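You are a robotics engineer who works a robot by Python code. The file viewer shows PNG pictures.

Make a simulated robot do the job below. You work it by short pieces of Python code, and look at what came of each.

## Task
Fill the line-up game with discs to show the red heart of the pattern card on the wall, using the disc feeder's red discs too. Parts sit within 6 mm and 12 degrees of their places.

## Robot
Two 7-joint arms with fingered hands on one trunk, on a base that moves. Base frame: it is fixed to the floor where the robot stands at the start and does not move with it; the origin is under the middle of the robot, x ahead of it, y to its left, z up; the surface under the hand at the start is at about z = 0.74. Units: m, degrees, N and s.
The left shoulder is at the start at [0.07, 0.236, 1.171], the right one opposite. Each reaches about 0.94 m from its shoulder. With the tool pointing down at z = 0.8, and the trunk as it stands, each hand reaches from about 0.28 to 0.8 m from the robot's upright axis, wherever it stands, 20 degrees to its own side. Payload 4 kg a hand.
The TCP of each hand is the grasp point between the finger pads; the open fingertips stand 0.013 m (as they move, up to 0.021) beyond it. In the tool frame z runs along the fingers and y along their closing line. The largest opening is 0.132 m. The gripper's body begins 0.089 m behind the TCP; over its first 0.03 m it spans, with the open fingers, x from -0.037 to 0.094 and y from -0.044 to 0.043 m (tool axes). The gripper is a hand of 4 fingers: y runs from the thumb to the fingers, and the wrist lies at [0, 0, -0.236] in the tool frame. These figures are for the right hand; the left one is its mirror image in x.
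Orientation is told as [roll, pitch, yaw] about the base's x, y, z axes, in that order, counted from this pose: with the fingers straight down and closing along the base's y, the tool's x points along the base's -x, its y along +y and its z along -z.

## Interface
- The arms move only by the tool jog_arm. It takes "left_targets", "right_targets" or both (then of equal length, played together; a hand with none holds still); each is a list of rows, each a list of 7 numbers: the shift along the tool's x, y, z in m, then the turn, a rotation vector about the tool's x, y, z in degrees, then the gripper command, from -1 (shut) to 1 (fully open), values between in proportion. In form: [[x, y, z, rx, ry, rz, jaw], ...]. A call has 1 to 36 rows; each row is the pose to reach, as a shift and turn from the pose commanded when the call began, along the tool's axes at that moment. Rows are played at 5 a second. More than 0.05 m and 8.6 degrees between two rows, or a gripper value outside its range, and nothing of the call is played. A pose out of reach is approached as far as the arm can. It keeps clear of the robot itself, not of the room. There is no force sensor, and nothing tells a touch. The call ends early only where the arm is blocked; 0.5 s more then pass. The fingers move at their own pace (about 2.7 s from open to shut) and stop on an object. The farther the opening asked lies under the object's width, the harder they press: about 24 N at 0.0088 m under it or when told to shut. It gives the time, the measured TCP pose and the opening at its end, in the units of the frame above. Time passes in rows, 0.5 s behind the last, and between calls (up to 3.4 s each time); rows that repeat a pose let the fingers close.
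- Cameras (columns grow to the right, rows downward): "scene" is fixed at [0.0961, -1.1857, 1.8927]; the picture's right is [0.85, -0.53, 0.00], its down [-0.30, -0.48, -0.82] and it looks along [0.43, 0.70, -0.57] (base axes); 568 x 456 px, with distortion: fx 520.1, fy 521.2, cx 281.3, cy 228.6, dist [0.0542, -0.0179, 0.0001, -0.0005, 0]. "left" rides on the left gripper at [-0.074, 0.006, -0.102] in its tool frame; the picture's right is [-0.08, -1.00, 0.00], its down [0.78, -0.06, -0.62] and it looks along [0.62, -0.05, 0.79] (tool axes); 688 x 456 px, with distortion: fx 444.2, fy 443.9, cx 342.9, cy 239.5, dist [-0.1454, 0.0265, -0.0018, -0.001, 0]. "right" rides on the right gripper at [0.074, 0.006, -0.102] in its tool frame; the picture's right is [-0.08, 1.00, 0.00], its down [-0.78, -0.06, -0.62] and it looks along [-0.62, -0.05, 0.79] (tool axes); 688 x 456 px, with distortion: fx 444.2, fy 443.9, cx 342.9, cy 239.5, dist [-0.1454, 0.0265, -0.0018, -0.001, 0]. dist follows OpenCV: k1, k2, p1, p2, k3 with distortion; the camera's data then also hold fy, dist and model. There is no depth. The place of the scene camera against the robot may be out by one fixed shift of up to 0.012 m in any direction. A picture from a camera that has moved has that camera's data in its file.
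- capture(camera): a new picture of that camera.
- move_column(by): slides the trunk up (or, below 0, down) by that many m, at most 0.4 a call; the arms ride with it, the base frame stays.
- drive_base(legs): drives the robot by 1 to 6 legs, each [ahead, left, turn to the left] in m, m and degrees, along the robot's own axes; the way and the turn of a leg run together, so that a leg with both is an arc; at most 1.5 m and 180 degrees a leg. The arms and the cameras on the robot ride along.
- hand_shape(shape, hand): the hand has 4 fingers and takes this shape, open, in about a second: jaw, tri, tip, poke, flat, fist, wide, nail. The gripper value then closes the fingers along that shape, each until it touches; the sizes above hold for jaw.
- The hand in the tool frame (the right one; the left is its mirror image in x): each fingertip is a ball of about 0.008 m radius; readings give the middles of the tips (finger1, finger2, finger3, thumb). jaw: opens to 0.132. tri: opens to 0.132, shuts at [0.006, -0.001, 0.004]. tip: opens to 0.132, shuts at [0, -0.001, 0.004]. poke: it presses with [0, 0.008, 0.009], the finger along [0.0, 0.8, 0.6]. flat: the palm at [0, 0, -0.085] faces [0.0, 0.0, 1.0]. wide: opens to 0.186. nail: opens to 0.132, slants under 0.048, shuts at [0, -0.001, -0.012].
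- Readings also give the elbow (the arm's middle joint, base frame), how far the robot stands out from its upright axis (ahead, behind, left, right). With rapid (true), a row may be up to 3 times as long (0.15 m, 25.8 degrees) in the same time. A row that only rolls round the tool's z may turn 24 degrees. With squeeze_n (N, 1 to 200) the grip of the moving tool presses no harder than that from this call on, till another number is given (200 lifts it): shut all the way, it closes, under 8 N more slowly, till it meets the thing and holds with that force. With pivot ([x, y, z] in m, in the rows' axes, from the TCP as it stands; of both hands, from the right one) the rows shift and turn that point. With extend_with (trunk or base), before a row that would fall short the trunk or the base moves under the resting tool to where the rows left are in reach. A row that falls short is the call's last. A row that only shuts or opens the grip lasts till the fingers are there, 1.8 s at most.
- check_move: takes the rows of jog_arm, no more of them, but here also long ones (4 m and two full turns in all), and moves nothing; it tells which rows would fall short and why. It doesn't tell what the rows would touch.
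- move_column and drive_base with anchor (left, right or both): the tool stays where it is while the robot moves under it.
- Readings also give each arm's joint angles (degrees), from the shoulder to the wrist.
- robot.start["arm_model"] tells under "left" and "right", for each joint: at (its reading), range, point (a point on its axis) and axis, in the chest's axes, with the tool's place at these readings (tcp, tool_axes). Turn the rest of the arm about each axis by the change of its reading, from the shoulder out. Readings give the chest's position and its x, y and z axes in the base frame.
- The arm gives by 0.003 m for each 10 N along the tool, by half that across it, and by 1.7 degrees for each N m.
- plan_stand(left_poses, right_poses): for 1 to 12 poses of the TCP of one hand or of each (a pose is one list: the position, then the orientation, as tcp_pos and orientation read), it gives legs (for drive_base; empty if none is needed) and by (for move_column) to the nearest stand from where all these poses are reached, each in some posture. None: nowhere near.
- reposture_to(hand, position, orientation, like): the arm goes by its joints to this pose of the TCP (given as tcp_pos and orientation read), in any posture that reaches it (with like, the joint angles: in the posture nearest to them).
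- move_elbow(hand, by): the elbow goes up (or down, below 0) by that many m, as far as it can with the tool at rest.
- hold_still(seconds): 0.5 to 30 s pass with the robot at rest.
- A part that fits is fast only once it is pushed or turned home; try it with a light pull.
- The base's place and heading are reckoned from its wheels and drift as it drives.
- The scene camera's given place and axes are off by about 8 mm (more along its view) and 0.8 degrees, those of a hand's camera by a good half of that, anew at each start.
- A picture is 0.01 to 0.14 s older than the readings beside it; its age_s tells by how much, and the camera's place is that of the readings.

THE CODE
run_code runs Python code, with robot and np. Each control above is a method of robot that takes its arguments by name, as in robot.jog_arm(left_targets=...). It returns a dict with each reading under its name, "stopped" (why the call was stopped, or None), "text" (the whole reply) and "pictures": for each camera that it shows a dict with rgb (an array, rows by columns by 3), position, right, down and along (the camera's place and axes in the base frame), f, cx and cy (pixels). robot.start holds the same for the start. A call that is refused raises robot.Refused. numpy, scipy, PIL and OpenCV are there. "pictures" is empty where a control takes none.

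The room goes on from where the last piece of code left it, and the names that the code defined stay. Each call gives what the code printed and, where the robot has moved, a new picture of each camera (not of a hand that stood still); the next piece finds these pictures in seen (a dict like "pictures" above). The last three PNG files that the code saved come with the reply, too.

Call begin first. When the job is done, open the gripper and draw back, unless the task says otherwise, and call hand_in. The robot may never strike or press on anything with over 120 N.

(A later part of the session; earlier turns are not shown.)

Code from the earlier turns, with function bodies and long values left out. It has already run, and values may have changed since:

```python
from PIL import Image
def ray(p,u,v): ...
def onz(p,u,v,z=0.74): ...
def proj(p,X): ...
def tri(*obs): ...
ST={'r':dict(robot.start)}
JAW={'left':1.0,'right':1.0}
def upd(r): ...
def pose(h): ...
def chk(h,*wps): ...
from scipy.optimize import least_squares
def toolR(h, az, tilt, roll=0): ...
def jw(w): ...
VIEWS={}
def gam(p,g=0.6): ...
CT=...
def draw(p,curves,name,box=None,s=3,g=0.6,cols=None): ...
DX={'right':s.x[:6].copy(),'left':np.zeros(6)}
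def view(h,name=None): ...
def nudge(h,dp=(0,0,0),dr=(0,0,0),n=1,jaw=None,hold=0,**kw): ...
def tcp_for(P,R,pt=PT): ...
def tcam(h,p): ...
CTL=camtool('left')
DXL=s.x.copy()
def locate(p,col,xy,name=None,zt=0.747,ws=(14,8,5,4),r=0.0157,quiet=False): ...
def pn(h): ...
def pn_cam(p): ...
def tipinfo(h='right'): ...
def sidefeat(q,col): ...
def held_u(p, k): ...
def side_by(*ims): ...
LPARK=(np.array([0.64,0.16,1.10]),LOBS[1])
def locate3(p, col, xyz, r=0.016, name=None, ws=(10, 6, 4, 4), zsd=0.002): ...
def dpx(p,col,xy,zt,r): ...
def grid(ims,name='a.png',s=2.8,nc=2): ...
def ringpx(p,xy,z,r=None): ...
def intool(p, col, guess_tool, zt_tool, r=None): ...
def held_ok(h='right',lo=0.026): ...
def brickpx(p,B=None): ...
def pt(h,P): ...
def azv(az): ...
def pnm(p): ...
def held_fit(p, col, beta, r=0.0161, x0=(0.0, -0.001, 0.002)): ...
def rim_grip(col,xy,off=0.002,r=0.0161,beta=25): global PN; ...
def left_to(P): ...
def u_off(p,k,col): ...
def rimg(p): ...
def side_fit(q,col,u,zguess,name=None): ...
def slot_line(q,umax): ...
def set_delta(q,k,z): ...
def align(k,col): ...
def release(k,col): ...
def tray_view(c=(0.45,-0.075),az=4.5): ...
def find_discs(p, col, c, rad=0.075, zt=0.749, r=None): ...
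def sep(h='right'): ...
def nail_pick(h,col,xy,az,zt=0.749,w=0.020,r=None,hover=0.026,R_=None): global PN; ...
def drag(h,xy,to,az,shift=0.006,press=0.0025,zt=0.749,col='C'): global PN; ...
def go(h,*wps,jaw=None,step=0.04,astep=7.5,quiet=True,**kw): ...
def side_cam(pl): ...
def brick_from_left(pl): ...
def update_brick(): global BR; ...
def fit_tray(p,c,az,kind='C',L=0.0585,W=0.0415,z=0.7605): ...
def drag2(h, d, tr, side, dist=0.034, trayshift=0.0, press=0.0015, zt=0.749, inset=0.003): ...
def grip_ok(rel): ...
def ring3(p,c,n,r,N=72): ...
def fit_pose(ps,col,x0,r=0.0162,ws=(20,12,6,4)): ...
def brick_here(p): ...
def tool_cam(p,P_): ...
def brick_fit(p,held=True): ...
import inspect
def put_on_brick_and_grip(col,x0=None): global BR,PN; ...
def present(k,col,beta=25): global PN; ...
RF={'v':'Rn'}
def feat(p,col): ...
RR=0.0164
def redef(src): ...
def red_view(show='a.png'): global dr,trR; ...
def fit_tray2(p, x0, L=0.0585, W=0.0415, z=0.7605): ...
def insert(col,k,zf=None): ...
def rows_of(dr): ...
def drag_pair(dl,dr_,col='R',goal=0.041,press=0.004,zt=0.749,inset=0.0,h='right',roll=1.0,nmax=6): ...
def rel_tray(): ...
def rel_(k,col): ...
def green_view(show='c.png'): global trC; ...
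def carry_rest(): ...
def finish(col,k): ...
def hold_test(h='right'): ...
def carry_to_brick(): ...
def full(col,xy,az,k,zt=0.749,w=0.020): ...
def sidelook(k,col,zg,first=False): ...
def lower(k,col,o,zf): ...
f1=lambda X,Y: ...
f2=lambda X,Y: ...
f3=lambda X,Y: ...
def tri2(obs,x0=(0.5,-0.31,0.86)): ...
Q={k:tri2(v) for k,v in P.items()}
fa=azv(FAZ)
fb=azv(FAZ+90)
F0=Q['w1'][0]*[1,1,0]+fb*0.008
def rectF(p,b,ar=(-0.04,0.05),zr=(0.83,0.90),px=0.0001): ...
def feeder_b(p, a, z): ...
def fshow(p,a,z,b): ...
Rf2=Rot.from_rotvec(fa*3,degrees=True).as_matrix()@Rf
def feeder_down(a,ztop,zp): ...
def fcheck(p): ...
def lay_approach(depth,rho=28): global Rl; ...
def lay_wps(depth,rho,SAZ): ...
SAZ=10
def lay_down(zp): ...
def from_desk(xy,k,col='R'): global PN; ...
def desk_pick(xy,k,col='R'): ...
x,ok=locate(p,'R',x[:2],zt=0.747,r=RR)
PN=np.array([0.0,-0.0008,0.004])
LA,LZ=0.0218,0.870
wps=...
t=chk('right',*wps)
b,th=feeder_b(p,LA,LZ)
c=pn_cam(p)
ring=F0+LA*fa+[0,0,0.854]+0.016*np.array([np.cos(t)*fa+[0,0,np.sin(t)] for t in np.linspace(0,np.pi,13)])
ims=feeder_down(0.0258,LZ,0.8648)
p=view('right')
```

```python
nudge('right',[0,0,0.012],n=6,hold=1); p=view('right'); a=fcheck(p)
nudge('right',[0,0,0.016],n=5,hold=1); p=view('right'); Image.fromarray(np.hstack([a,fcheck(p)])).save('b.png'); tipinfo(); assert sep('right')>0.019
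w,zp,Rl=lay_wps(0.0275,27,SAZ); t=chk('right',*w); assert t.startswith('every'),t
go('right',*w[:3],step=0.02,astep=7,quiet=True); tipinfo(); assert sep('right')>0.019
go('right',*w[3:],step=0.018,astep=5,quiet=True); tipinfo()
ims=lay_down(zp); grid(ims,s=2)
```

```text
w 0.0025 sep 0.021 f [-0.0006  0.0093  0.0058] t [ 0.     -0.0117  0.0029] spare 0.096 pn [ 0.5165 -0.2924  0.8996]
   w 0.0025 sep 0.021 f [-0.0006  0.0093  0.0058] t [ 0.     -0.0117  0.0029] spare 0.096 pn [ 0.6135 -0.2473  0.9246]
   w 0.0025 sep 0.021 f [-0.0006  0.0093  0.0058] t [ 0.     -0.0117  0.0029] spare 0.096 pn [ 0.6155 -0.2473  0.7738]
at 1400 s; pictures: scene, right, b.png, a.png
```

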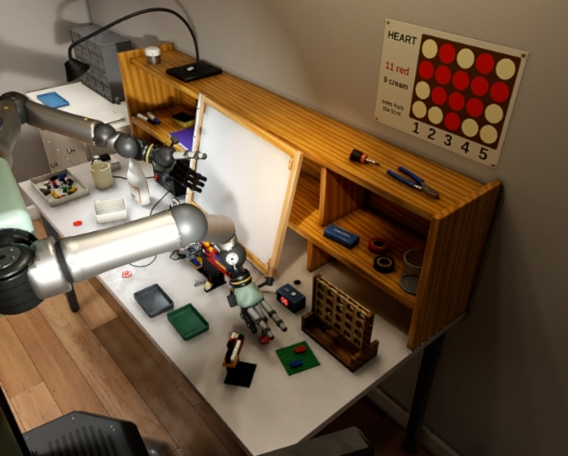

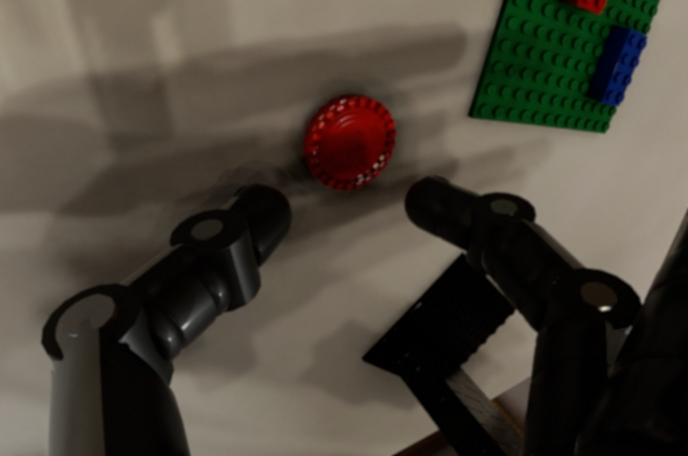

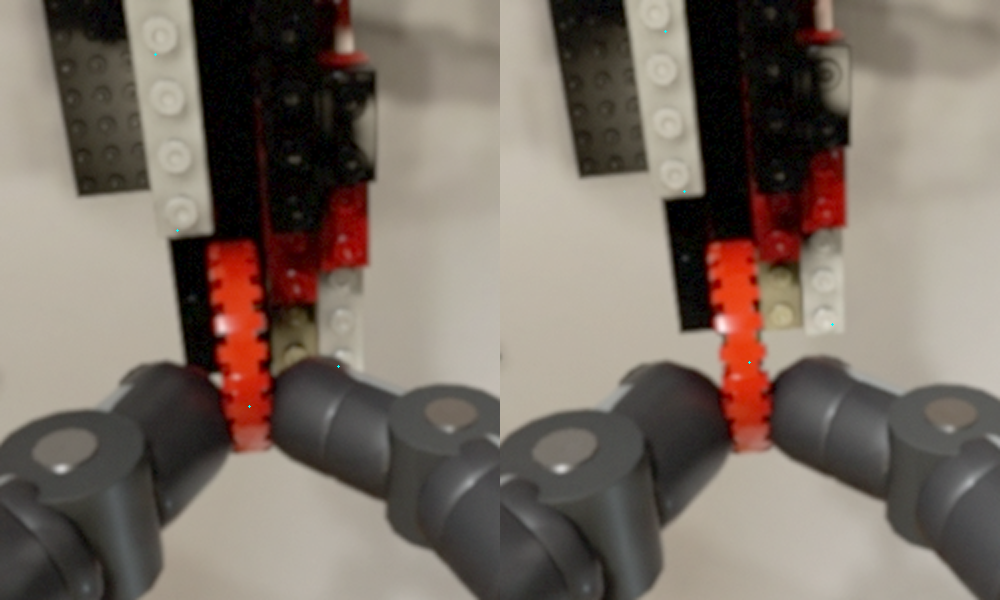

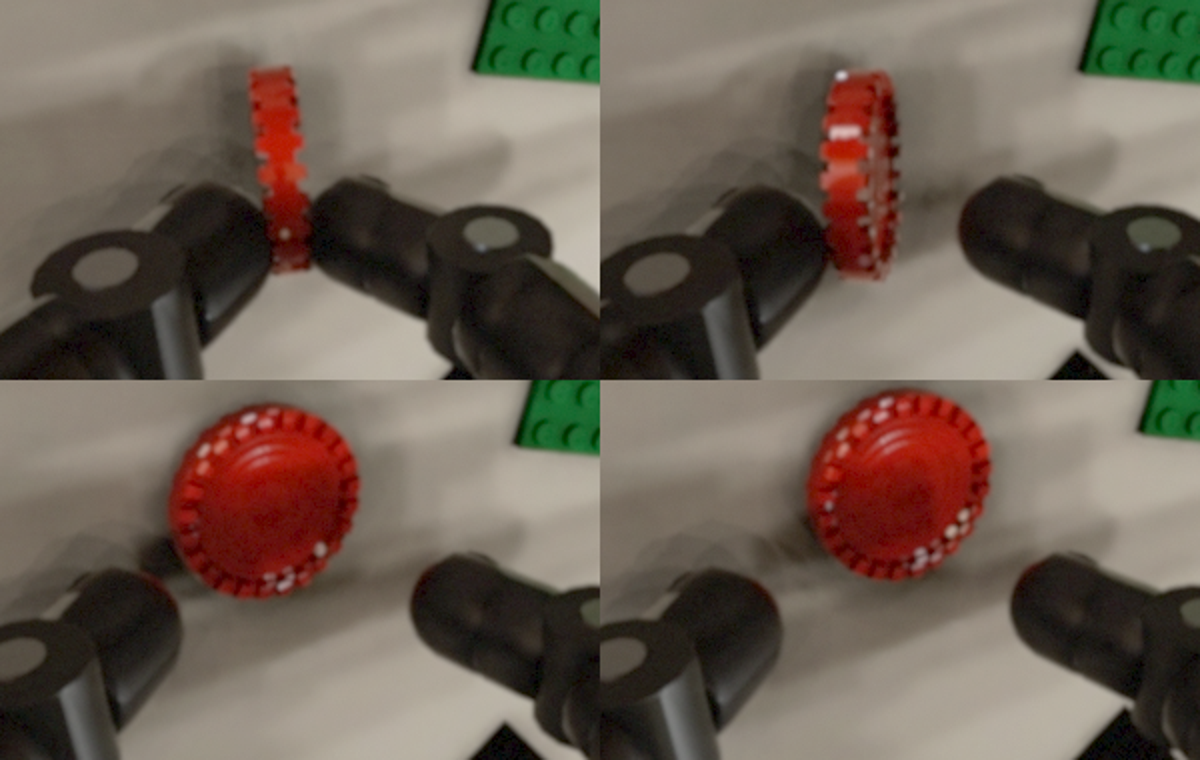

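```python
p=view('right'); RF['v']='R'; x=onz(p,350,145,0.747); x,ok=locate(p,'R',x[:2],zt=0.747,r=RR); assert ok
from_desk(x,3)
```

```text
disc R [ 0.6214 -0.244 ] res 0.7 n 52 colour 0.3 True
  landed [ 0.6218 -0.2463  0.7437] [ 0.6204 -0.2465  0.7453] disc in tool [-0.0002 -0.0008] True sep 0.0376
  sep closed 0.0317 lifted 0.0317
  hold test 0.0317 0.0317
   w 0.0151 sep 0.0317 f [-0.0006  0.0152  0.0051] t [-0.0005 -0.0165  0.0032] spare 0.0911 pn [ 0.6844 -0.3363  0.7818]
  brick [ 0.6835 -0.3378] 0.22 30 err [-0.0019 -0.0018 -0.0138]
  brick [ 0.6835 -0.3378] 0.14 16 err [-0.0016  0.0015 -0.0006]
  on brick, off by [1.7 0.3]
  disc [ 0.6866 -0.3368  0.7612] 0.81 err [ 0.0001 -0.0005 -0.0133] px [340.7127 182.0268] 104.8
  disc [ 0.6838 -0.3366  0.759 ] 0.82 err [-0.0005  0.0004 -0.0023] px [345.6685 213.1827] 108.9
  disc [ 0.6863 -0.337   0.7599] 0.8 err [0.0003 0.0007 0.0002] px [345.3806 221.9427] 109.3
   w 0.028 sep 0.0456 f [0.     0.0228 0.0051] t [-0.0009 -0.0228  0.0035] spare 0.0918 pn [ 0.6841 -0.3364  0.7676]
  in hand [-0.0015 -0.0017  0.0005] 0.79
  slot line 0.43 mm from 49 shift [-0.1724 -1.4429]
  side {'n': -0.0013, 'z': 0.0479, 'lean': -1.8372, 'thick': 0.0068, 'len': 0.0068} hand [-0.0001 -0.0002  0.0488]
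  side {'n': -0.0, 'z': 0.0232, 'lean': -15.7991, 'thick': 0.0066, 'len': 0.0076} u -0.0003
  side {'n': 0.0005, 'z': 0.0186, 'lean': -12.7728, 'thick': 0.0065, 'len': 0.0078}
  side {'n': -0.0008, 'z': 0.0184, 'lean': -13.4766, 'thick': 0.0069, 'len': 0.0079}
  side {'n': -0.0007, 'z': 0.0178, 'lean': -12.3968, 'thick': 0.0066, 'len': 0.0074}
  side {'n': 0.0005, 'z': 0.0184, 'lean': -13.4069, 'thick': 0.0065, 'len': 0.0078}
  side {'n': 0.0, 'z': 0.0138, 'lean': -14.8101, 'thick': 0.0066, 'len': 0.0079}
  side {'n': 0.0003, 'z': 0.0096, 'lean': -16.0519, 'thick': 0.0068, 'len': 0.0076}
  tips z [0.0084 0.0094]
   w 0.0275 sep 0.0461 f [-0.0004  0.023   0.005 ] t [ 0.0004 -0.0231  0.0038] spare 0.0927 pn [ 0.7987 -0.3621  0.934 ]
at 1455 s; pictures: scene, right, left, b.png, a.png
```

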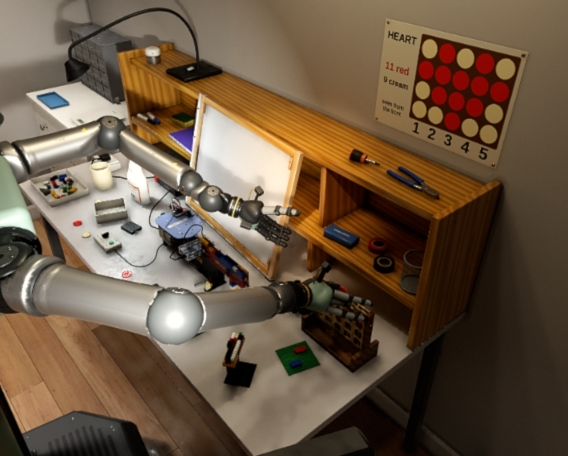

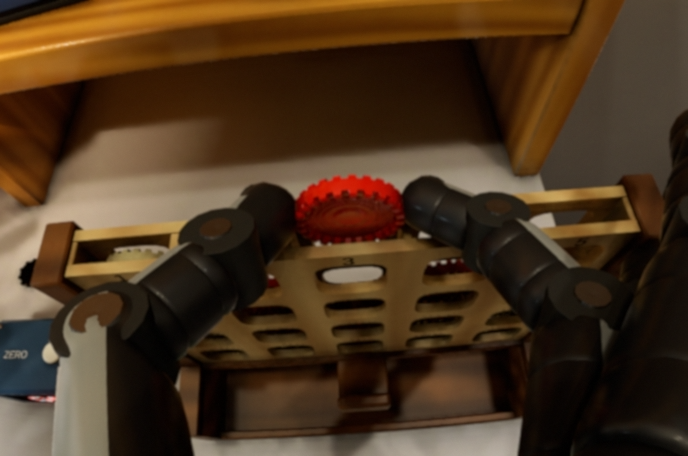

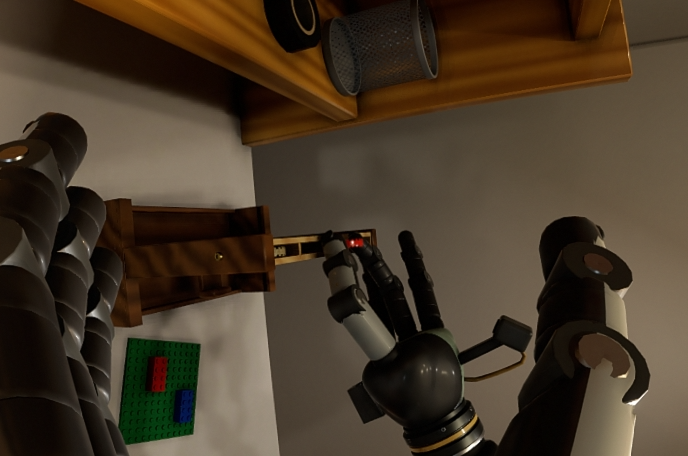

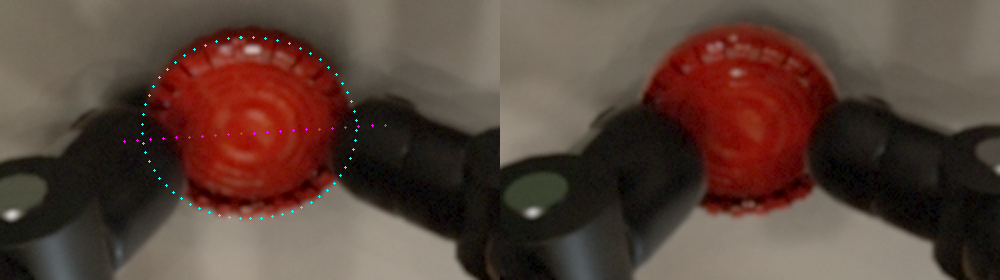

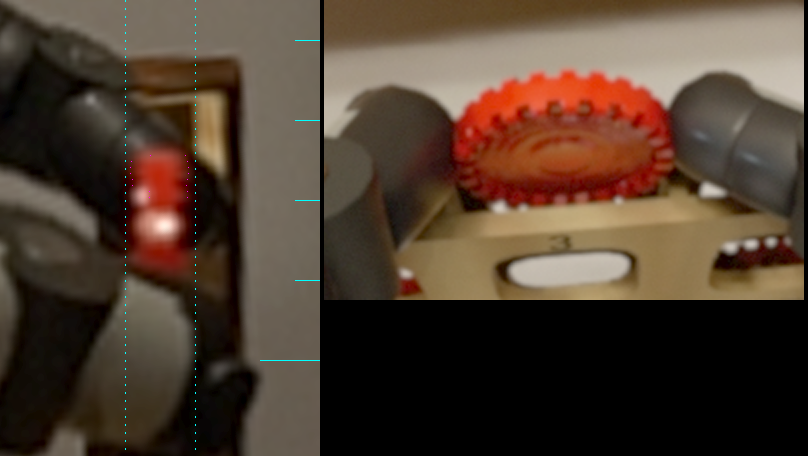

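```python
rel_(3,'R')
p=red_view('c.png')
RF['v']='R'; x,ok=locate(p,'R',[0.370,0.253],zt=0.747,r=RR); print(x,ok)
PN=np.array([0.0,-0.0015,0.0138])
for az in (10,30,50):
    R_=toolR('right',az,0); print(az,chk('right',(tcp_for([*x,0.82],R_,PN),R_),(tcp_for([*x,0.745],R_,PN),R_)))
```

```text
colour left between the fingers 0.13
  placed {1: ['C', 'C', 'R', 'C'], 2: ['C', 'R', 'R'], 3: ['R', 'R', 'R'], 4: ['C', 'R', 'R'], 5: ['C', 'C', 'R']}
  brick shift [ 2.6 -4.3] turn -1.2
  tray [0.4004 0.0695 6.933 ] discs []
  disc R [0.373  0.2458] res 0.44 n 59 colour 0.91 True
[0.373  0.2458] True
10 right hand would fall short: row 2, 3 (row 2: joint 2, 5 at its end (1 is at the shoulder); short by 0.026 m and 2.0 degrees; no clear posture reaches the last pose from here; it does with the base 0.071 m ahead and 0.071 to the left; it does with the tool turned by [15.0, 3.0, 0.0] degrees about the base axes; with extend_with the robot looks for a place from which the rows are in reach)
right fingertips at the last pose, as now bent (base frame): [[0.414, 0.143, 0.77], [0.381, 0.197, 0.752], [0.369, 0.134, 0.771], [0.366, 0.283, 0.755]]
30 right hand would fall short: row 2, 3 (row 2: joint 2, 5 at its end (1 is at the shoulder); short by 0.027 m and 4.0 degrees; no clear posture reaches the last pose from here; it does with the base 0.071 m ahead and 0.071 to the left; it does with the tool turned by [13.0, 8.0, 0.0] degrees about the base axes; with extend_with the robot looks for a place from which the rows are in reach)
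right fingertips at the last pose, as now bent (base frame): [[0.445, 0.163, 0.77], [0.396, 0.202, 0.752], [0.406, 0.139, 0.77], [0.351, 0.278, 0.755]]
50 right hand would fall short: row 2, 3 (row 2: joint 2, 5 at its end (1 is at the shoulder); short by 0.026 m and 7.0 degrees; no clear posture reaches the last pose from here; it does with the base 0.071 m ahead and 0.071 to the left; it does with the tool turned by [10.0, 12.0, 0.0] degrees about the base axes; with extend_with the robot looks for a place from which the rows are in reach)
right fingertips at the last pose, as now bent (base frame): [[0.467, 0.192, 0.77], [0.407, 0.212, 0.752], [0.439, 0.156, 0.77], [0.34, 0.268, 0.755]]
at 1466 s; pictures: scene, right, left, b.png, c.png
```

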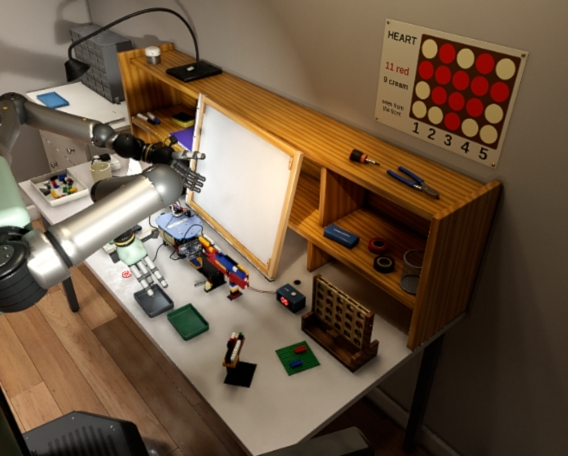

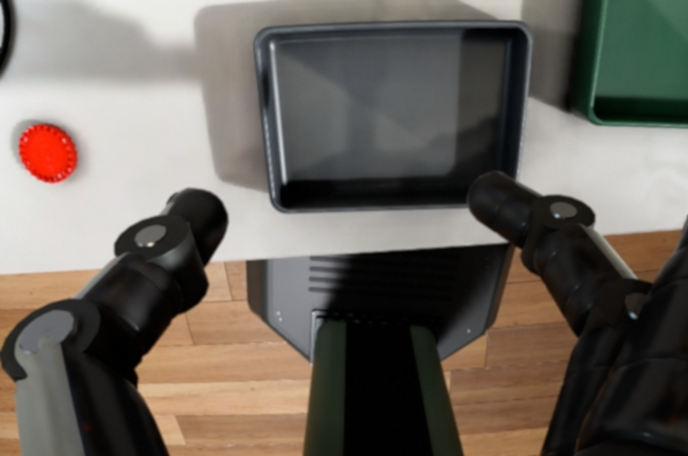

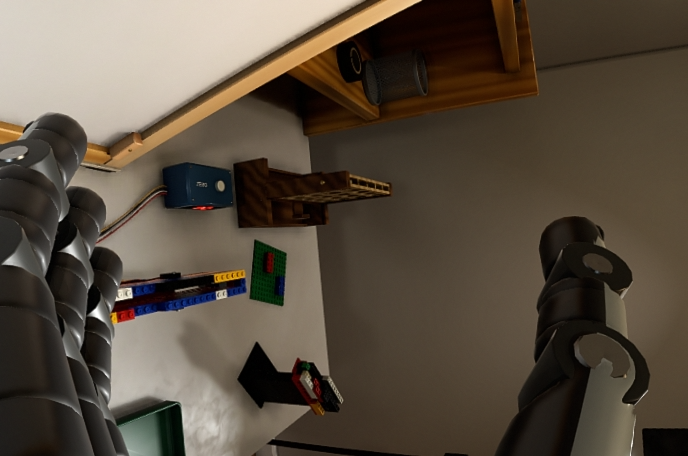

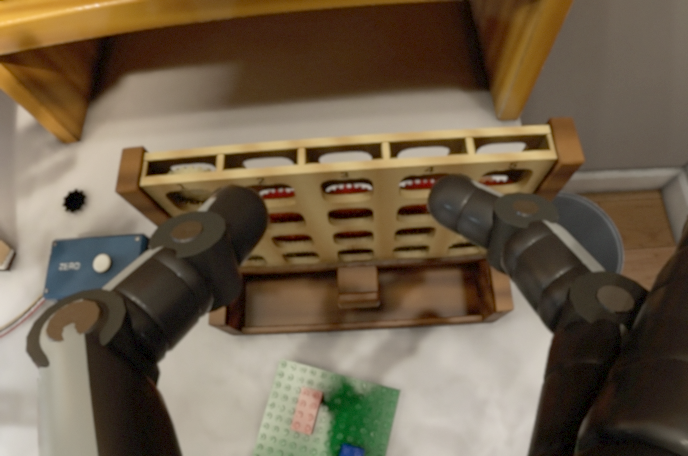

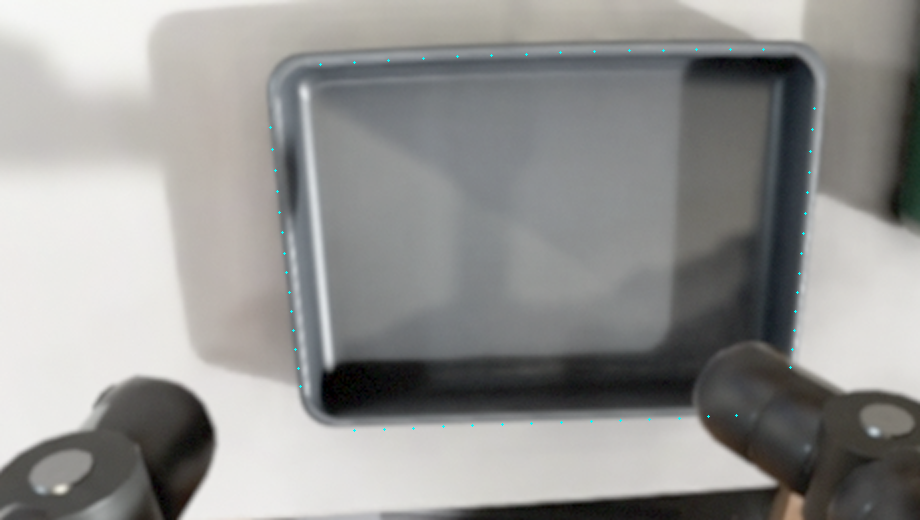

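```python
print(DX,CTL,CT.keys())
RPARK=(np.array([0.55,-0.33,1.0]),toolR('right',5,15))
go('right',([0.47,-0.12,0.93],toolR('right',5,0)),([0.55,-0.22,0.93],toolR('right',5,-5)),quiet=True)
RCAL={}
for w in (0.10,0.02):
    nudge('right',jaw=jw(w),hold=10,squeeze_n=12); RCAL[w]=view('right')
go('right',RPARK,quiet=True)
Image.fromarray(np.hstack([gam(RCAL[w]) for w in RCAL])).save('a.png')
print(ST['r']['left_joint angles'])
for az in (0,20,-20):
    R_=toolR('left',az,0); print(az,chk('left',([0.50,0.24,1.06],toolR('left',-40,40)),([0.40,0.25,0.95],R_),(tcp_for([0.373,0.246,0.745],R_,PN),R_)))
```

```text
{'right': array([-0.0021,  0.0014,  0.0013,  0.0019,  0.0016, -0.0049]), 'left': array([0., 0., 0., 0., 0., 0.])} (array([-0.074 ,  0.0081, -0.1025]), array([[-0.0763,  0.7848,  0.615 ],
       [-0.9971, -0.0581, -0.0496],
       [-0.0033, -0.617 ,  0.787 ]])) dict_keys(['pos', 'R'])
[111.5, 70.7, -121.0, 121.2, -2.9, -6.8, -111.1]
0 every row is in reach
left fingertips at the last pose, as now bent (base frame): [[0.397, 0.319, 0.754], [0.374, 0.319, 0.754], [0.351, 0.319, 0.754], [0.375, 0.169, 0.755]]
20 every row is in reach
left fingertips at the last pose, as now bent (base frame): [[0.37, 0.322, 0.754], [0.349, 0.314, 0.754], [0.327, 0.306, 0.754], [0.4, 0.173, 0.755]]
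-20 every row is in reach
left fingertips at the last pose, as now bent (base frame): [[0.422, 0.306, 0.754], [0.4, 0.314, 0.754], [0.379, 0.322, 0.754], [0.349, 0.173, 0.755]]
at 1479 s; pictures: scene, right, a.png
```

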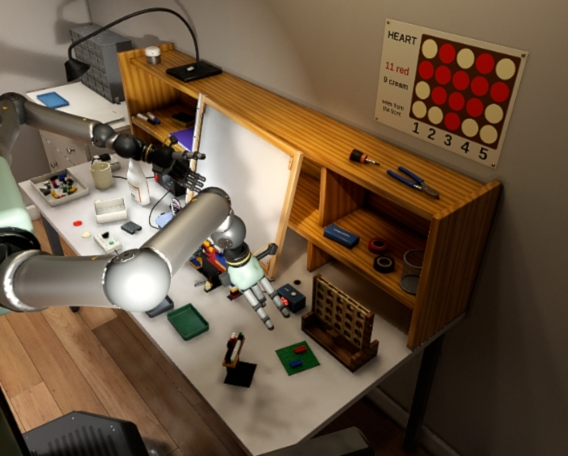

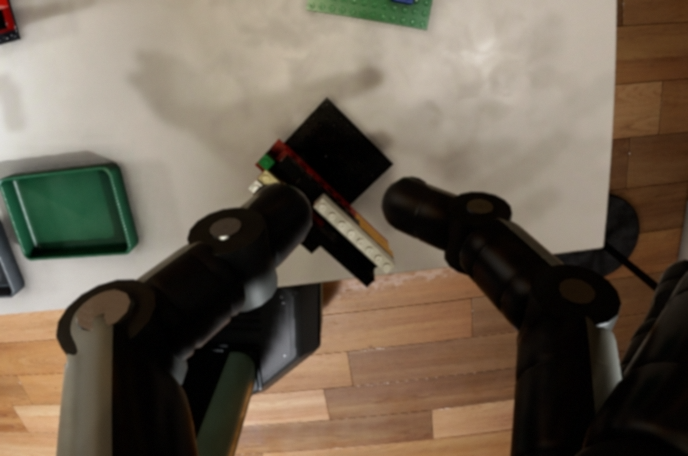

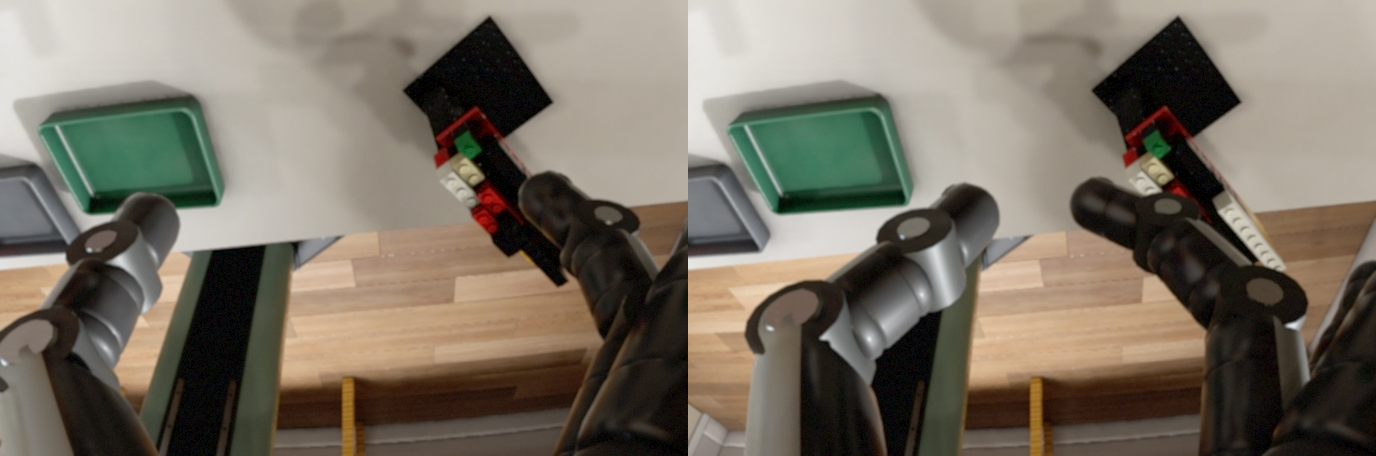

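```python
R_=toolR('left',0,0)
go('left',([0.50,0.24,1.06],toolR('left',-40,40)),([0.42,0.25,0.95],R_),step=0.035)
r=upd(robot.hand_shape(shape='tip',hand='left')); JAW['left']=1.0
go('left',([0.385,0.25,0.83],R_),step=0.03)
LCAL={}
for w in (0.10,0.02):
    nudge('left',jaw=jw(w),hold=10,squeeze_n=12); LCAL[w]=view('left'); print(LCAL[w]['tips'],RCAL[w]['tips'])
Image.fromarray(np.vstack([np.hstack([gam(RCAL[w]) for w in RCAL]),np.hstack([gam(LCAL[w])[:,::-1] for w in LCAL])])).save('a.png')
```

```text
[[-0.0231  0.102  -0.0126]
 [-0.0006  0.0581  0.0057]
 [ 0.0229  0.1023 -0.0119]
 [ 0.0003 -0.0588  0.0043]] [[ 0.0236  0.1017 -0.0124]
 [-0.0006  0.0582  0.0054]
 [-0.0229  0.1029 -0.012 ]
 [ 0.     -0.0603  0.0025]]
[[-0.0226  0.0981 -0.0075]
 [-0.0005  0.0183  0.005 ]
 [ 0.0228  0.0979 -0.008 ]
 [-0.0009 -0.0201  0.0046]] [[ 0.0236  0.1017 -0.0124]
 [ 0.      0.0178  0.0045]
 [-0.0229  0.1029 -0.012 ]
 [ 0.0005 -0.0205  0.0028]]
at 1493 s; pictures: scene, left, a.png
```

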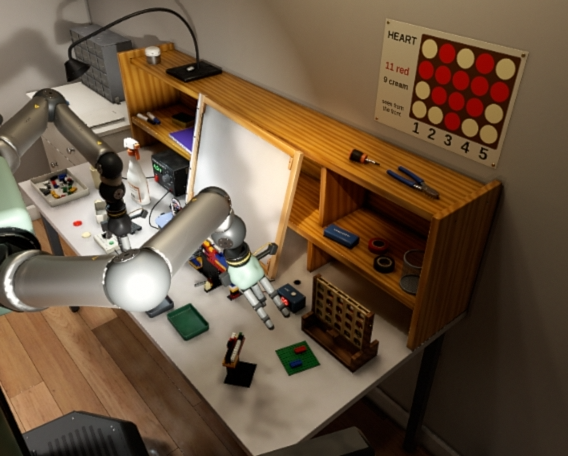

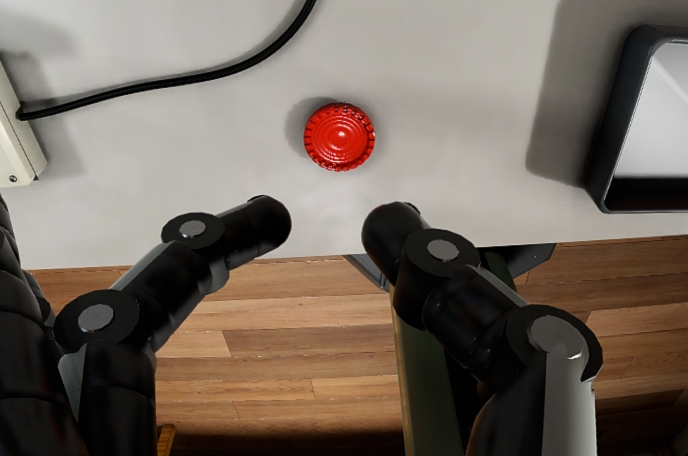

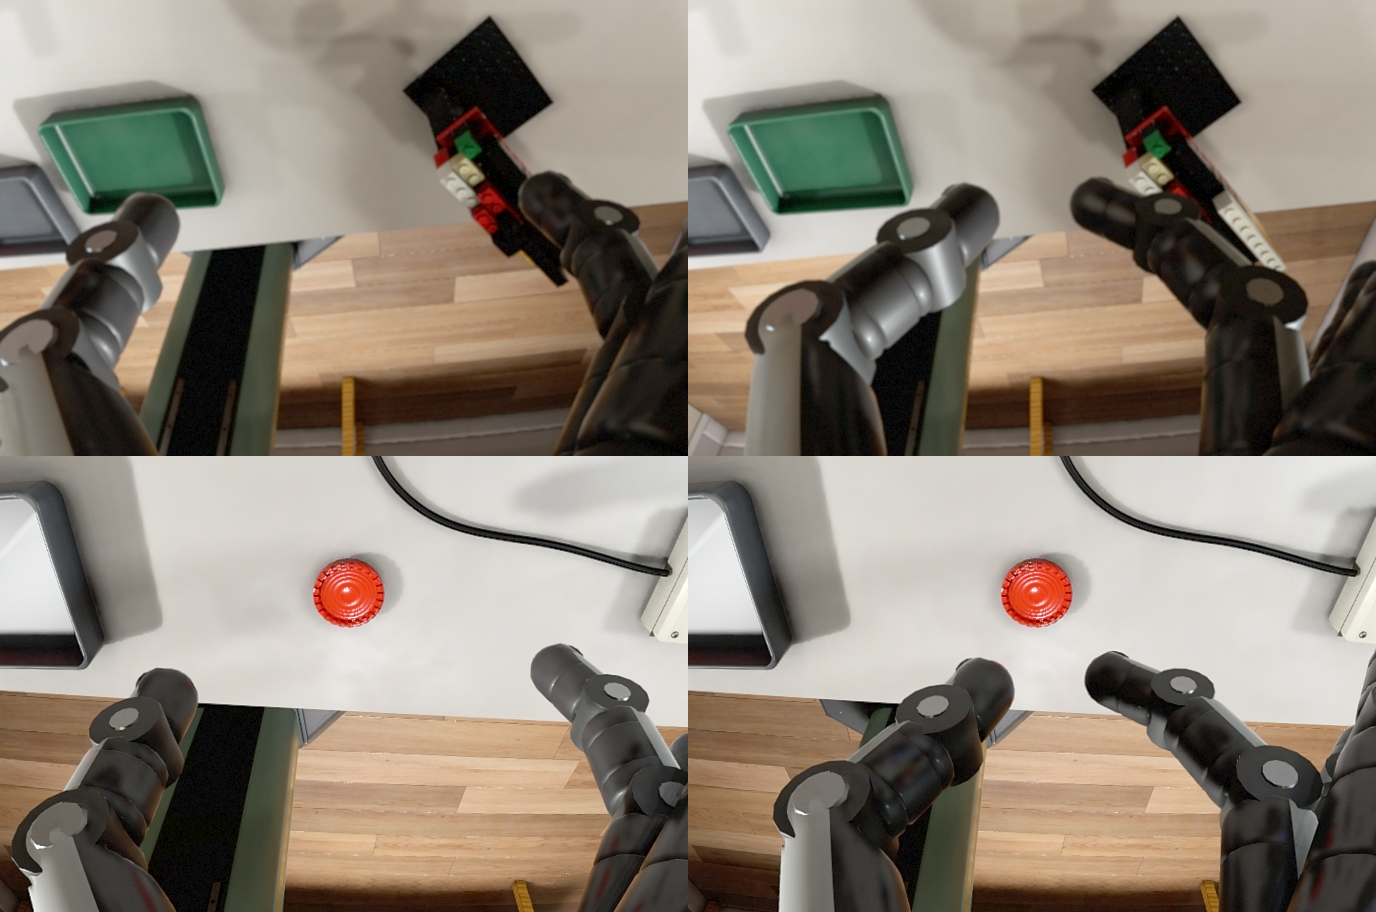

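```python
tR=tcam('right',RCAL[0.02])
def bp(uv,x):
    o,r=ray(tR,*uv); return o+r*(x-o[0])/r[0]
pairs=[((221,229),(244,250),0.011),((479,206),(495,229),0.009),((93,316),(130,339),0.012),((575,289),(592,318),0.010),((99,243),(124,262),0.011),((608,215),(618,235),0.009),
((281,213),(297,232),0.0),((410,205),(424,222),0.0),((150,222),(169,241),0.0),((546,199),(558,215),0.0)]
P3=np.array([bp(a,x) for a,b,x in pairs]); print(P3); P3[:,0]*=-1; UV=np.array([(687-b[0],b[1]) for a,b,x in pairs])
def res(dx):
    DX['left']=dx; return np.r_[(proj(tcam('left',LCAL[0.02]),P3)-UV).ravel()/1.5,dx[:3]/0.006,dx[3:]/0.008]
s=least_squares(res,np.zeros(6),x_scale=0.001,loss='soft_l1'); DX['left']=s.x; print(s.x,(s.fun[:20]*1.5).round(1),DXL)
p=view('left'); RF['v']='R'
for r_ in (0.0158,0.0161,0.0164): x,ok=locate(p,'R',[0.373,0.246],zt=0.747,r=r_)
draw(p,[proj(tcam('left',p),p['tips'][[1,3]]),ringpx(p,x,0.747,RR)],'a.png',(200,80,480,300),3)
```

```text
[[ 0.011  -0.0302 -0.0168]
 [ 0.009   0.0341 -0.0106]
 [ 0.012  -0.0509 -0.0456]
 [ 0.01    0.0459 -0.0428]
 [ 0.011  -0.0618 -0.0196]
 [ 0.009   0.0654 -0.0175]
 [ 0.     -0.0195  0.0047]
 [ 0.      0.0185  0.0049]
 [ 0.     -0.0604  0.0044]
 [ 0.      0.059   0.0041]]
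[ 0.0087 -0.004  -0.0028 -0.0014 -0.0065 -0.0006] [-0.2  0.4  0.6 -2.2  5.1  0.7  2.  -6.1 -0.1  1.8 -1.7  0.8 -2.  -1.1 -1.2  1.1 -0.8 -1.7  0.4  1.8] [ 0.0062 -0.0053  0.0003 -0.0052  0.0042 -0.0016]
  disc R [0.3744 0.244 ] res 0.36 n 64 colour 0.76 True
  disc R [0.3748 0.244 ] res 0.27 n 65 colour 0.76 True
  disc R [0.3751 0.244 ] res 0.62 n 65 colour 0.76 True
at 1493 s; pictures: a.png
```

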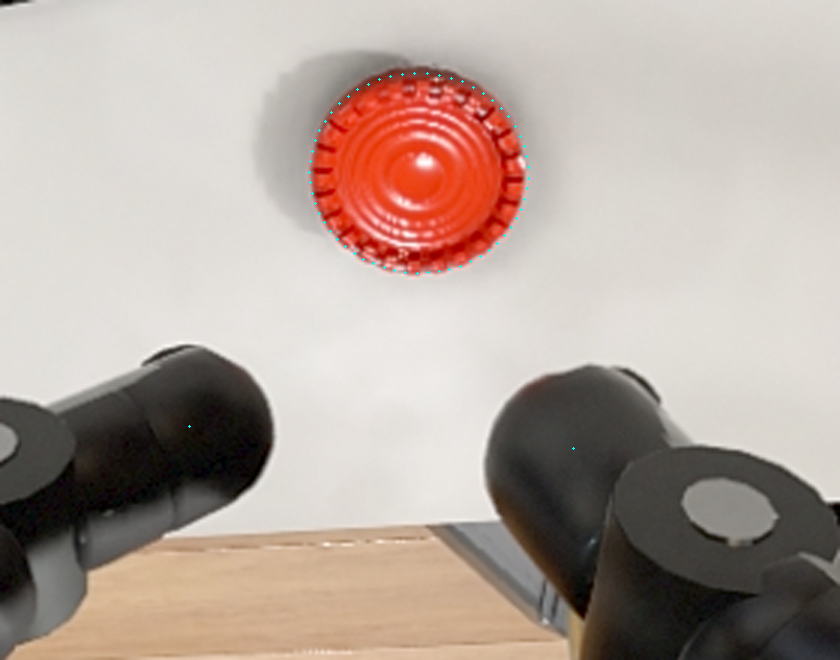

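```python
RL=0.0161
ok,ims=nail_pick('left','R',x,0,zt=0.747,r=RL); print(ok); 
if ok: print(hold_test('left'))
grid(ims,s=1.2)
```

```text
landed [0.3745 0.2441 0.7444] [0.3756 0.2469 0.7449] disc in tool [ 0.0014 -0.0017] True sep 0.0384
  sep closed 0.0303 lifted 0.0303
True
  hold test 0.0303 0.0303
True
at 1506 s; pictures: scene, left, a.png
```

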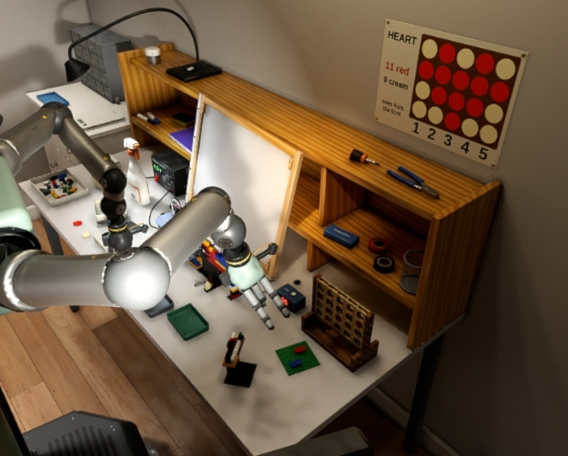

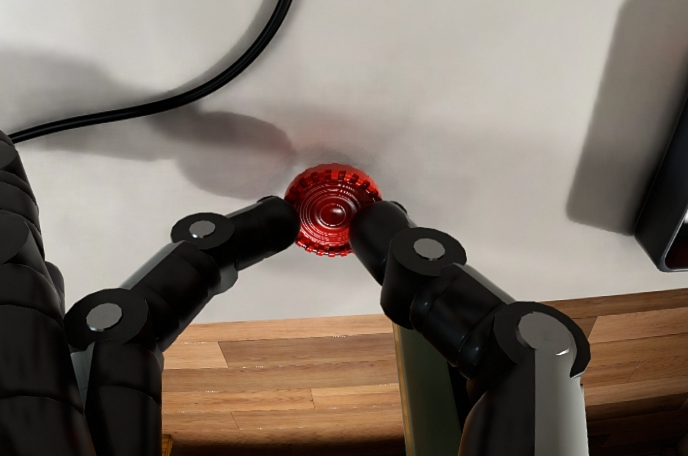

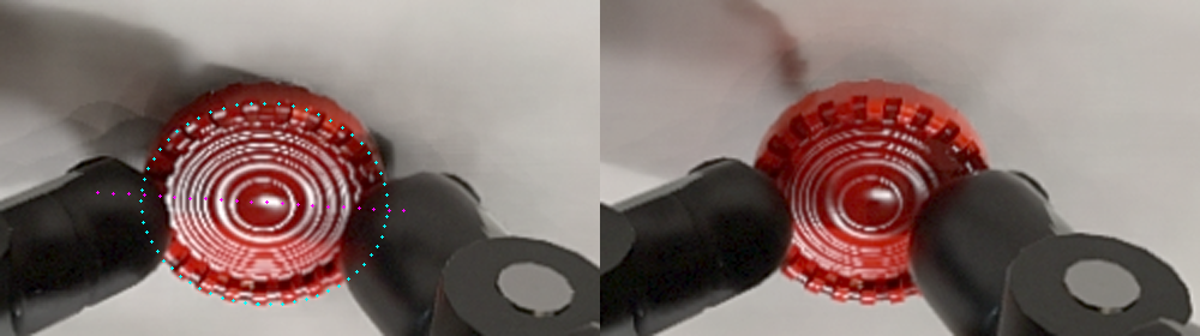

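```python
def left_place(xy,az,via=(),zc=0.79):
    global PN
    PN=np.array([0.0,-0.0015,0.0138]); p0,R_=pose('left'); Rt=toolR('left',az,0)
    segs=[[([p0[0],p0[1],max(zc,p0[2])],R_,0.01)]]+[[v] for v in via]+[[(tcp_for([*xy,0.776],Rt,PN),Rt),(tcp_for([*xy,0.756],Rt,PN),Rt,0.008)]]
    t=chk('left',*sum(segs,[])); assert t.startswith('every'),t
    for sg in segs:
        go('left',*sg,step=0.014,astep=5); assert held_ok('left'),'lost'
    p=view('left'); c=0.5*(pn_cam(p)+pn('left')); nudge('left',np.r_[(np.array(xy)-c[:2])*0.7,0.7482-c[2]],n=3,hold=1); print('  set down at',pn_cam(view('left')),pn('left'))
    nudge('left',jaw=jw(0.026),hold=3); nudge('left',[0,0,0.008],n=2); nudge('left',[0,0,0.06],n=4)
R0_=toolR('left',5,0)
left_place([0.472,-0.0706],5.7,via=[([0.40,0.15,0.79],R0_),([0.42,0.05,0.79],R0_)])
```

```text
set down at [ 0.4726 -0.0701  0.7486] [ 0.472  -0.0688  0.7489]
at 1519 s; pictures: scene, left
```

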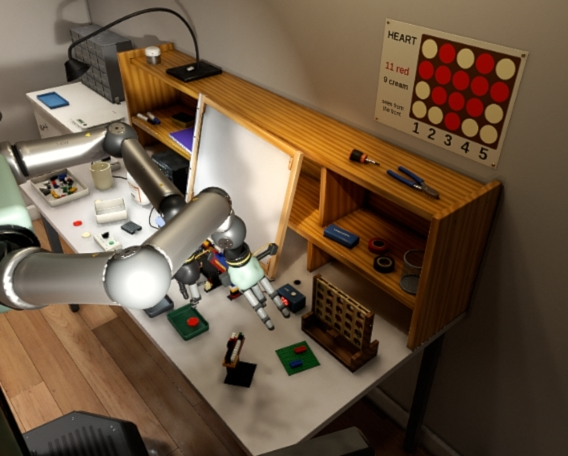

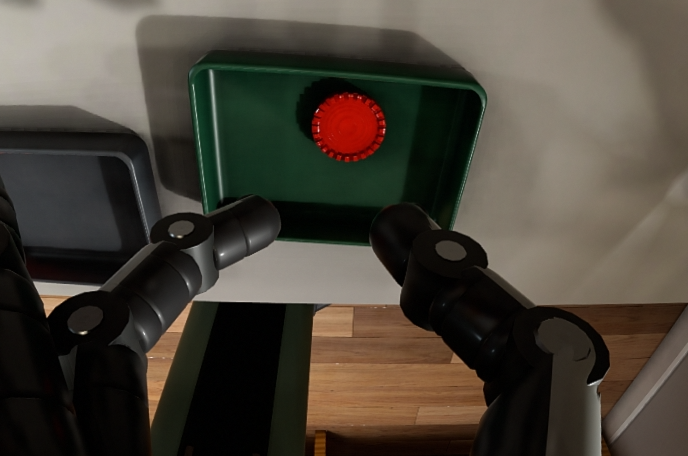

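```python
Rv=toolR('left',35,10)
wps=[([0.42,0.05,0.88],toolR('left',5,0)),([0.36,0.33,0.92],toolR('left',20,5)),([0.31,0.57,0.92],Rv)]
t=chk('left',*wps); print(t); assert t.startswith('every')
go('left',*wps,step=0.035,jaw=jw(0.09)); nudge('left',hold=3); p=view('left','ll1'); print(ST['r']['left_elbow'],ST['r']['left_joint angles'])
```

```text
left hand would fall short: row 6, 7, 8 (row 6: joint 3, 5 at its end (1 is at the shoulder); short by 0.029 m and 2.0 degrees; another posture of the arm reaches the last pose; with extend_with the robot looks for a place from which the rows are in reach)
left fingertips at the last pose, as now bent (base frame): [[0.268, 0.66, 0.933], [0.295, 0.587, 0.917], [0.227, 0.639, 0.93], [0.32, 0.552, 0.918]]
Traceback (most recent call last):
  File "code170", line 3, in <module>
    t=chk('left',*wps); print(t); assert t.startswith('every')
                                         ~~~~~~~~~~~~^^^^^^^^^
AssertionError
at 1519 s; pictures: scene
```

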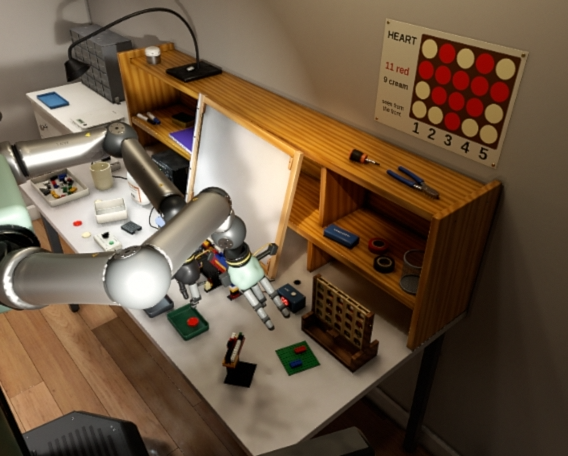

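```python
print(ST['r']['left_joint angles'],ST['r']['chest position'],ST['r']['trunk travel left (down, up)'])
print([j['range'] for j in robot.start['arm_model']['left']['joints']] if 'joints' in robot.start['arm_model']['left'] else robot.start['arm_model']['left'].keys())
for z in (0.83,0.86):
  for az in (-30,0,30,60,90):
    R_=toolR('left',az,0)
    t=chk('left',([0.42,0.05,z],toolR('left',5,0)),([0.37,0.30,z],toolR('left',az/2,0)),([0.313,0.549,z],R_),([0.313,0.549,0.758],R_),([0.305,0.64,0.78],R_),([0.305,0.64,0.758],R_),([0.305,0.64,z],R_),([0.411,0.752,z],R_),([0.411,0.752,0.758],R_)); print(z,az,t.split('\n')[0][:170])
```

```text
[96.2, -2.0, -111.2, 88.1, -68.8, 6.5, -84.2] [0.003, -0.0024, 1.2174] [-0.69, 0.25]
dict_keys(['at', 'range', 'point', 'axis', 'slides', 'tcp', 'tool_axes'])
0.83 -30 left hand would fall short: row 7, 15 (row 7: joint 7 at its end (1 is at the shoulder); short by 0.014 m and 1.0 degrees; another posture of the arm reaches the last pos
0.83 0 left hand would fall short: row 15 (row 15: joint 1 at its end (1 is at the shoulder); short by 0.03 m and 0.0 degrees; another posture of the arm reaches the last pose; 
0.83 30 every row is in reach
0.83 60 every row is in reach
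0.83 90 every row is in reach
0.86 -30 left hand would fall short: row 7, 15 (row 7: joint 5, 7 at its end (1 is at the shoulder); short by 0.008 m and 1.0 degrees; another posture of the arm reaches the last 
0.86 0 left hand would fall short: row 15 (row 15: joint 1 at its end (1 is at the shoulder); short by 0.029 m and 0.0 degrees; another posture of the arm reaches the last pose;
0.86 30 every row is in reach
0.86 60 every row is in reach
0.86 90 every row is in reach
at 1519 s; pictures: scene
```

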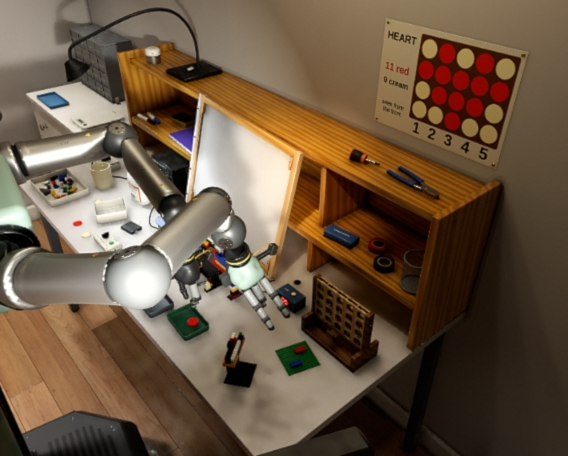

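```python
go('left',([0.42,0.05,0.86],toolR('left',5,0)),([0.37,0.30,0.86],toolR('left',15,0)),([0.32,0.54,0.86],toolR('left',30,0)),step=0.035,jaw=jw(0.09)); nudge('left',hold=2)
p=view('left','ll1'); print(ST['r']['left_elbow'],ST['r']['left_joint angles']); a=gam(p)
wps=[([0.335,0.66,0.865],toolR('left',40,14))]; t=chk('left',*wps); print(t); assert t.startswith('every')
go('left',*wps,step=0.03); p=view('left','ll2'); print(ST['r']['left_elbow']); Image.fromarray(a).save('a.png')
```

```text
[0.0415, 0.584, 1.2074] [99.8, 100.3, -106.4, 114.1, -84.7, -4.3, -135.8]
every row is in reach
left fingertips at the last pose, as now bent (base frame): [[0.289, 0.747, 0.879], [0.302, 0.702, 0.861], [0.25, 0.722, 0.872], [0.371, 0.62, 0.863]]
[-0.0048, 0.5779, 1.2053]
at 1527 s; pictures: scene, left, a.png
```

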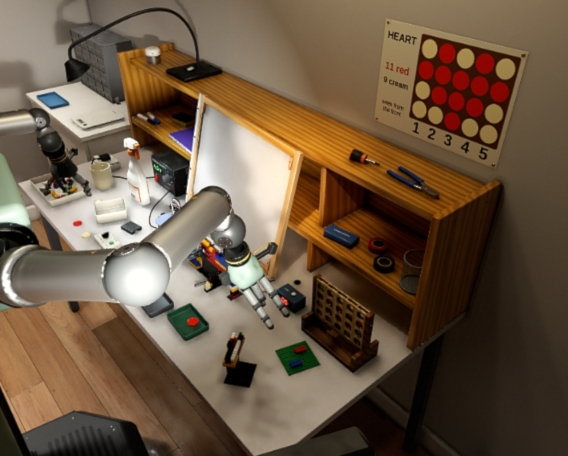

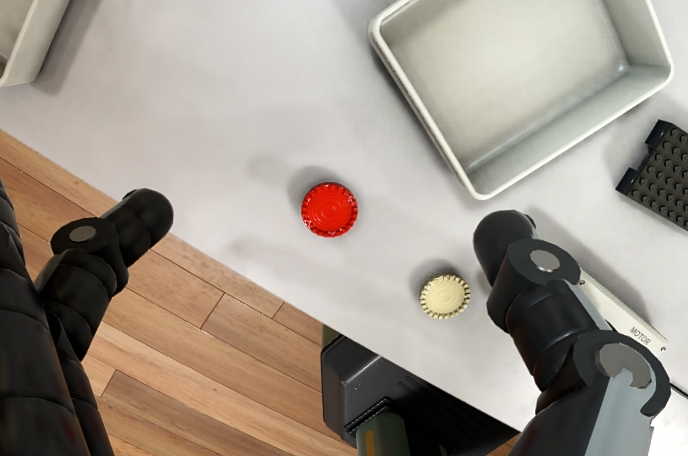

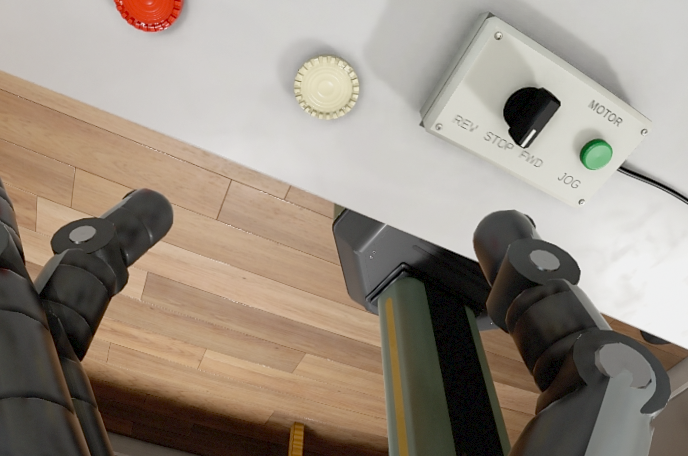

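```python
p1,p2=VIEWS['ll1'],VIEWS['ll2']; RF['v']='R'
xc,ok=locate(p1,'C',onz(p1,326,88,0.747)[:2],zt=0.747,r=0.0162); xc2,ok=locate(p2,'C',onz(p2,445,296,0.747)[:2],zt=0.747,r=0.0162); xr,ok=locate(p2,'R',onz(p2,330,210,0.747)[:2],zt=0.747,r=RL)
print('box screw',tri((p1,643,131),(p2,663,348)))
for z in (0.765,): print('box corners',[onz(p1,u,v,z) for u,v in ((492,15),(425,123),(583,209),(652,128))])
print('desk edge',onz(p1,0,72,0.74),onz(p1,470,257,0.74))
wps=[([0.375,0.735,0.865],toolR('left',55,14))]; t=chk('left',*wps); print(t); assert t.startswith('every')
go('left',*wps,step=0.03); p3=view('left','ll3'); print(ST['r']['left_elbow'])
```

```text
disc C [0.3204 0.5418] res 0.27 n 70 colour 0.36 True
  disc C [0.3191 0.5436] res 0.28 n 60 colour 0.41 True
  disc R [0.3105 0.6356] res 0.22 n 68 colour 0.73 True
box screw (array([0.4031, 0.3984, 0.758 ]), [0.0002, 0.0002])
box corners [array([0.3931, 0.506 , 0.765 ]), array([0.3388, 0.4973, 0.765 ]), array([0.3531, 0.3917, 0.765 ]), array([0.4068, 0.402 , 0.765 ])]
desk edge [0.231  0.6945 0.74  ] [0.2784 0.4004 0.74  ]
every row is in reach
left fingertips at the last pose, as now bent (base frame): [[0.308, 0.806, 0.878], [0.333, 0.766, 0.86], [0.277, 0.772, 0.872], [0.42, 0.705, 0.862]]
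[0.0633, 0.5839, 1.2131]
at 1528 s; pictures: scene, left
```

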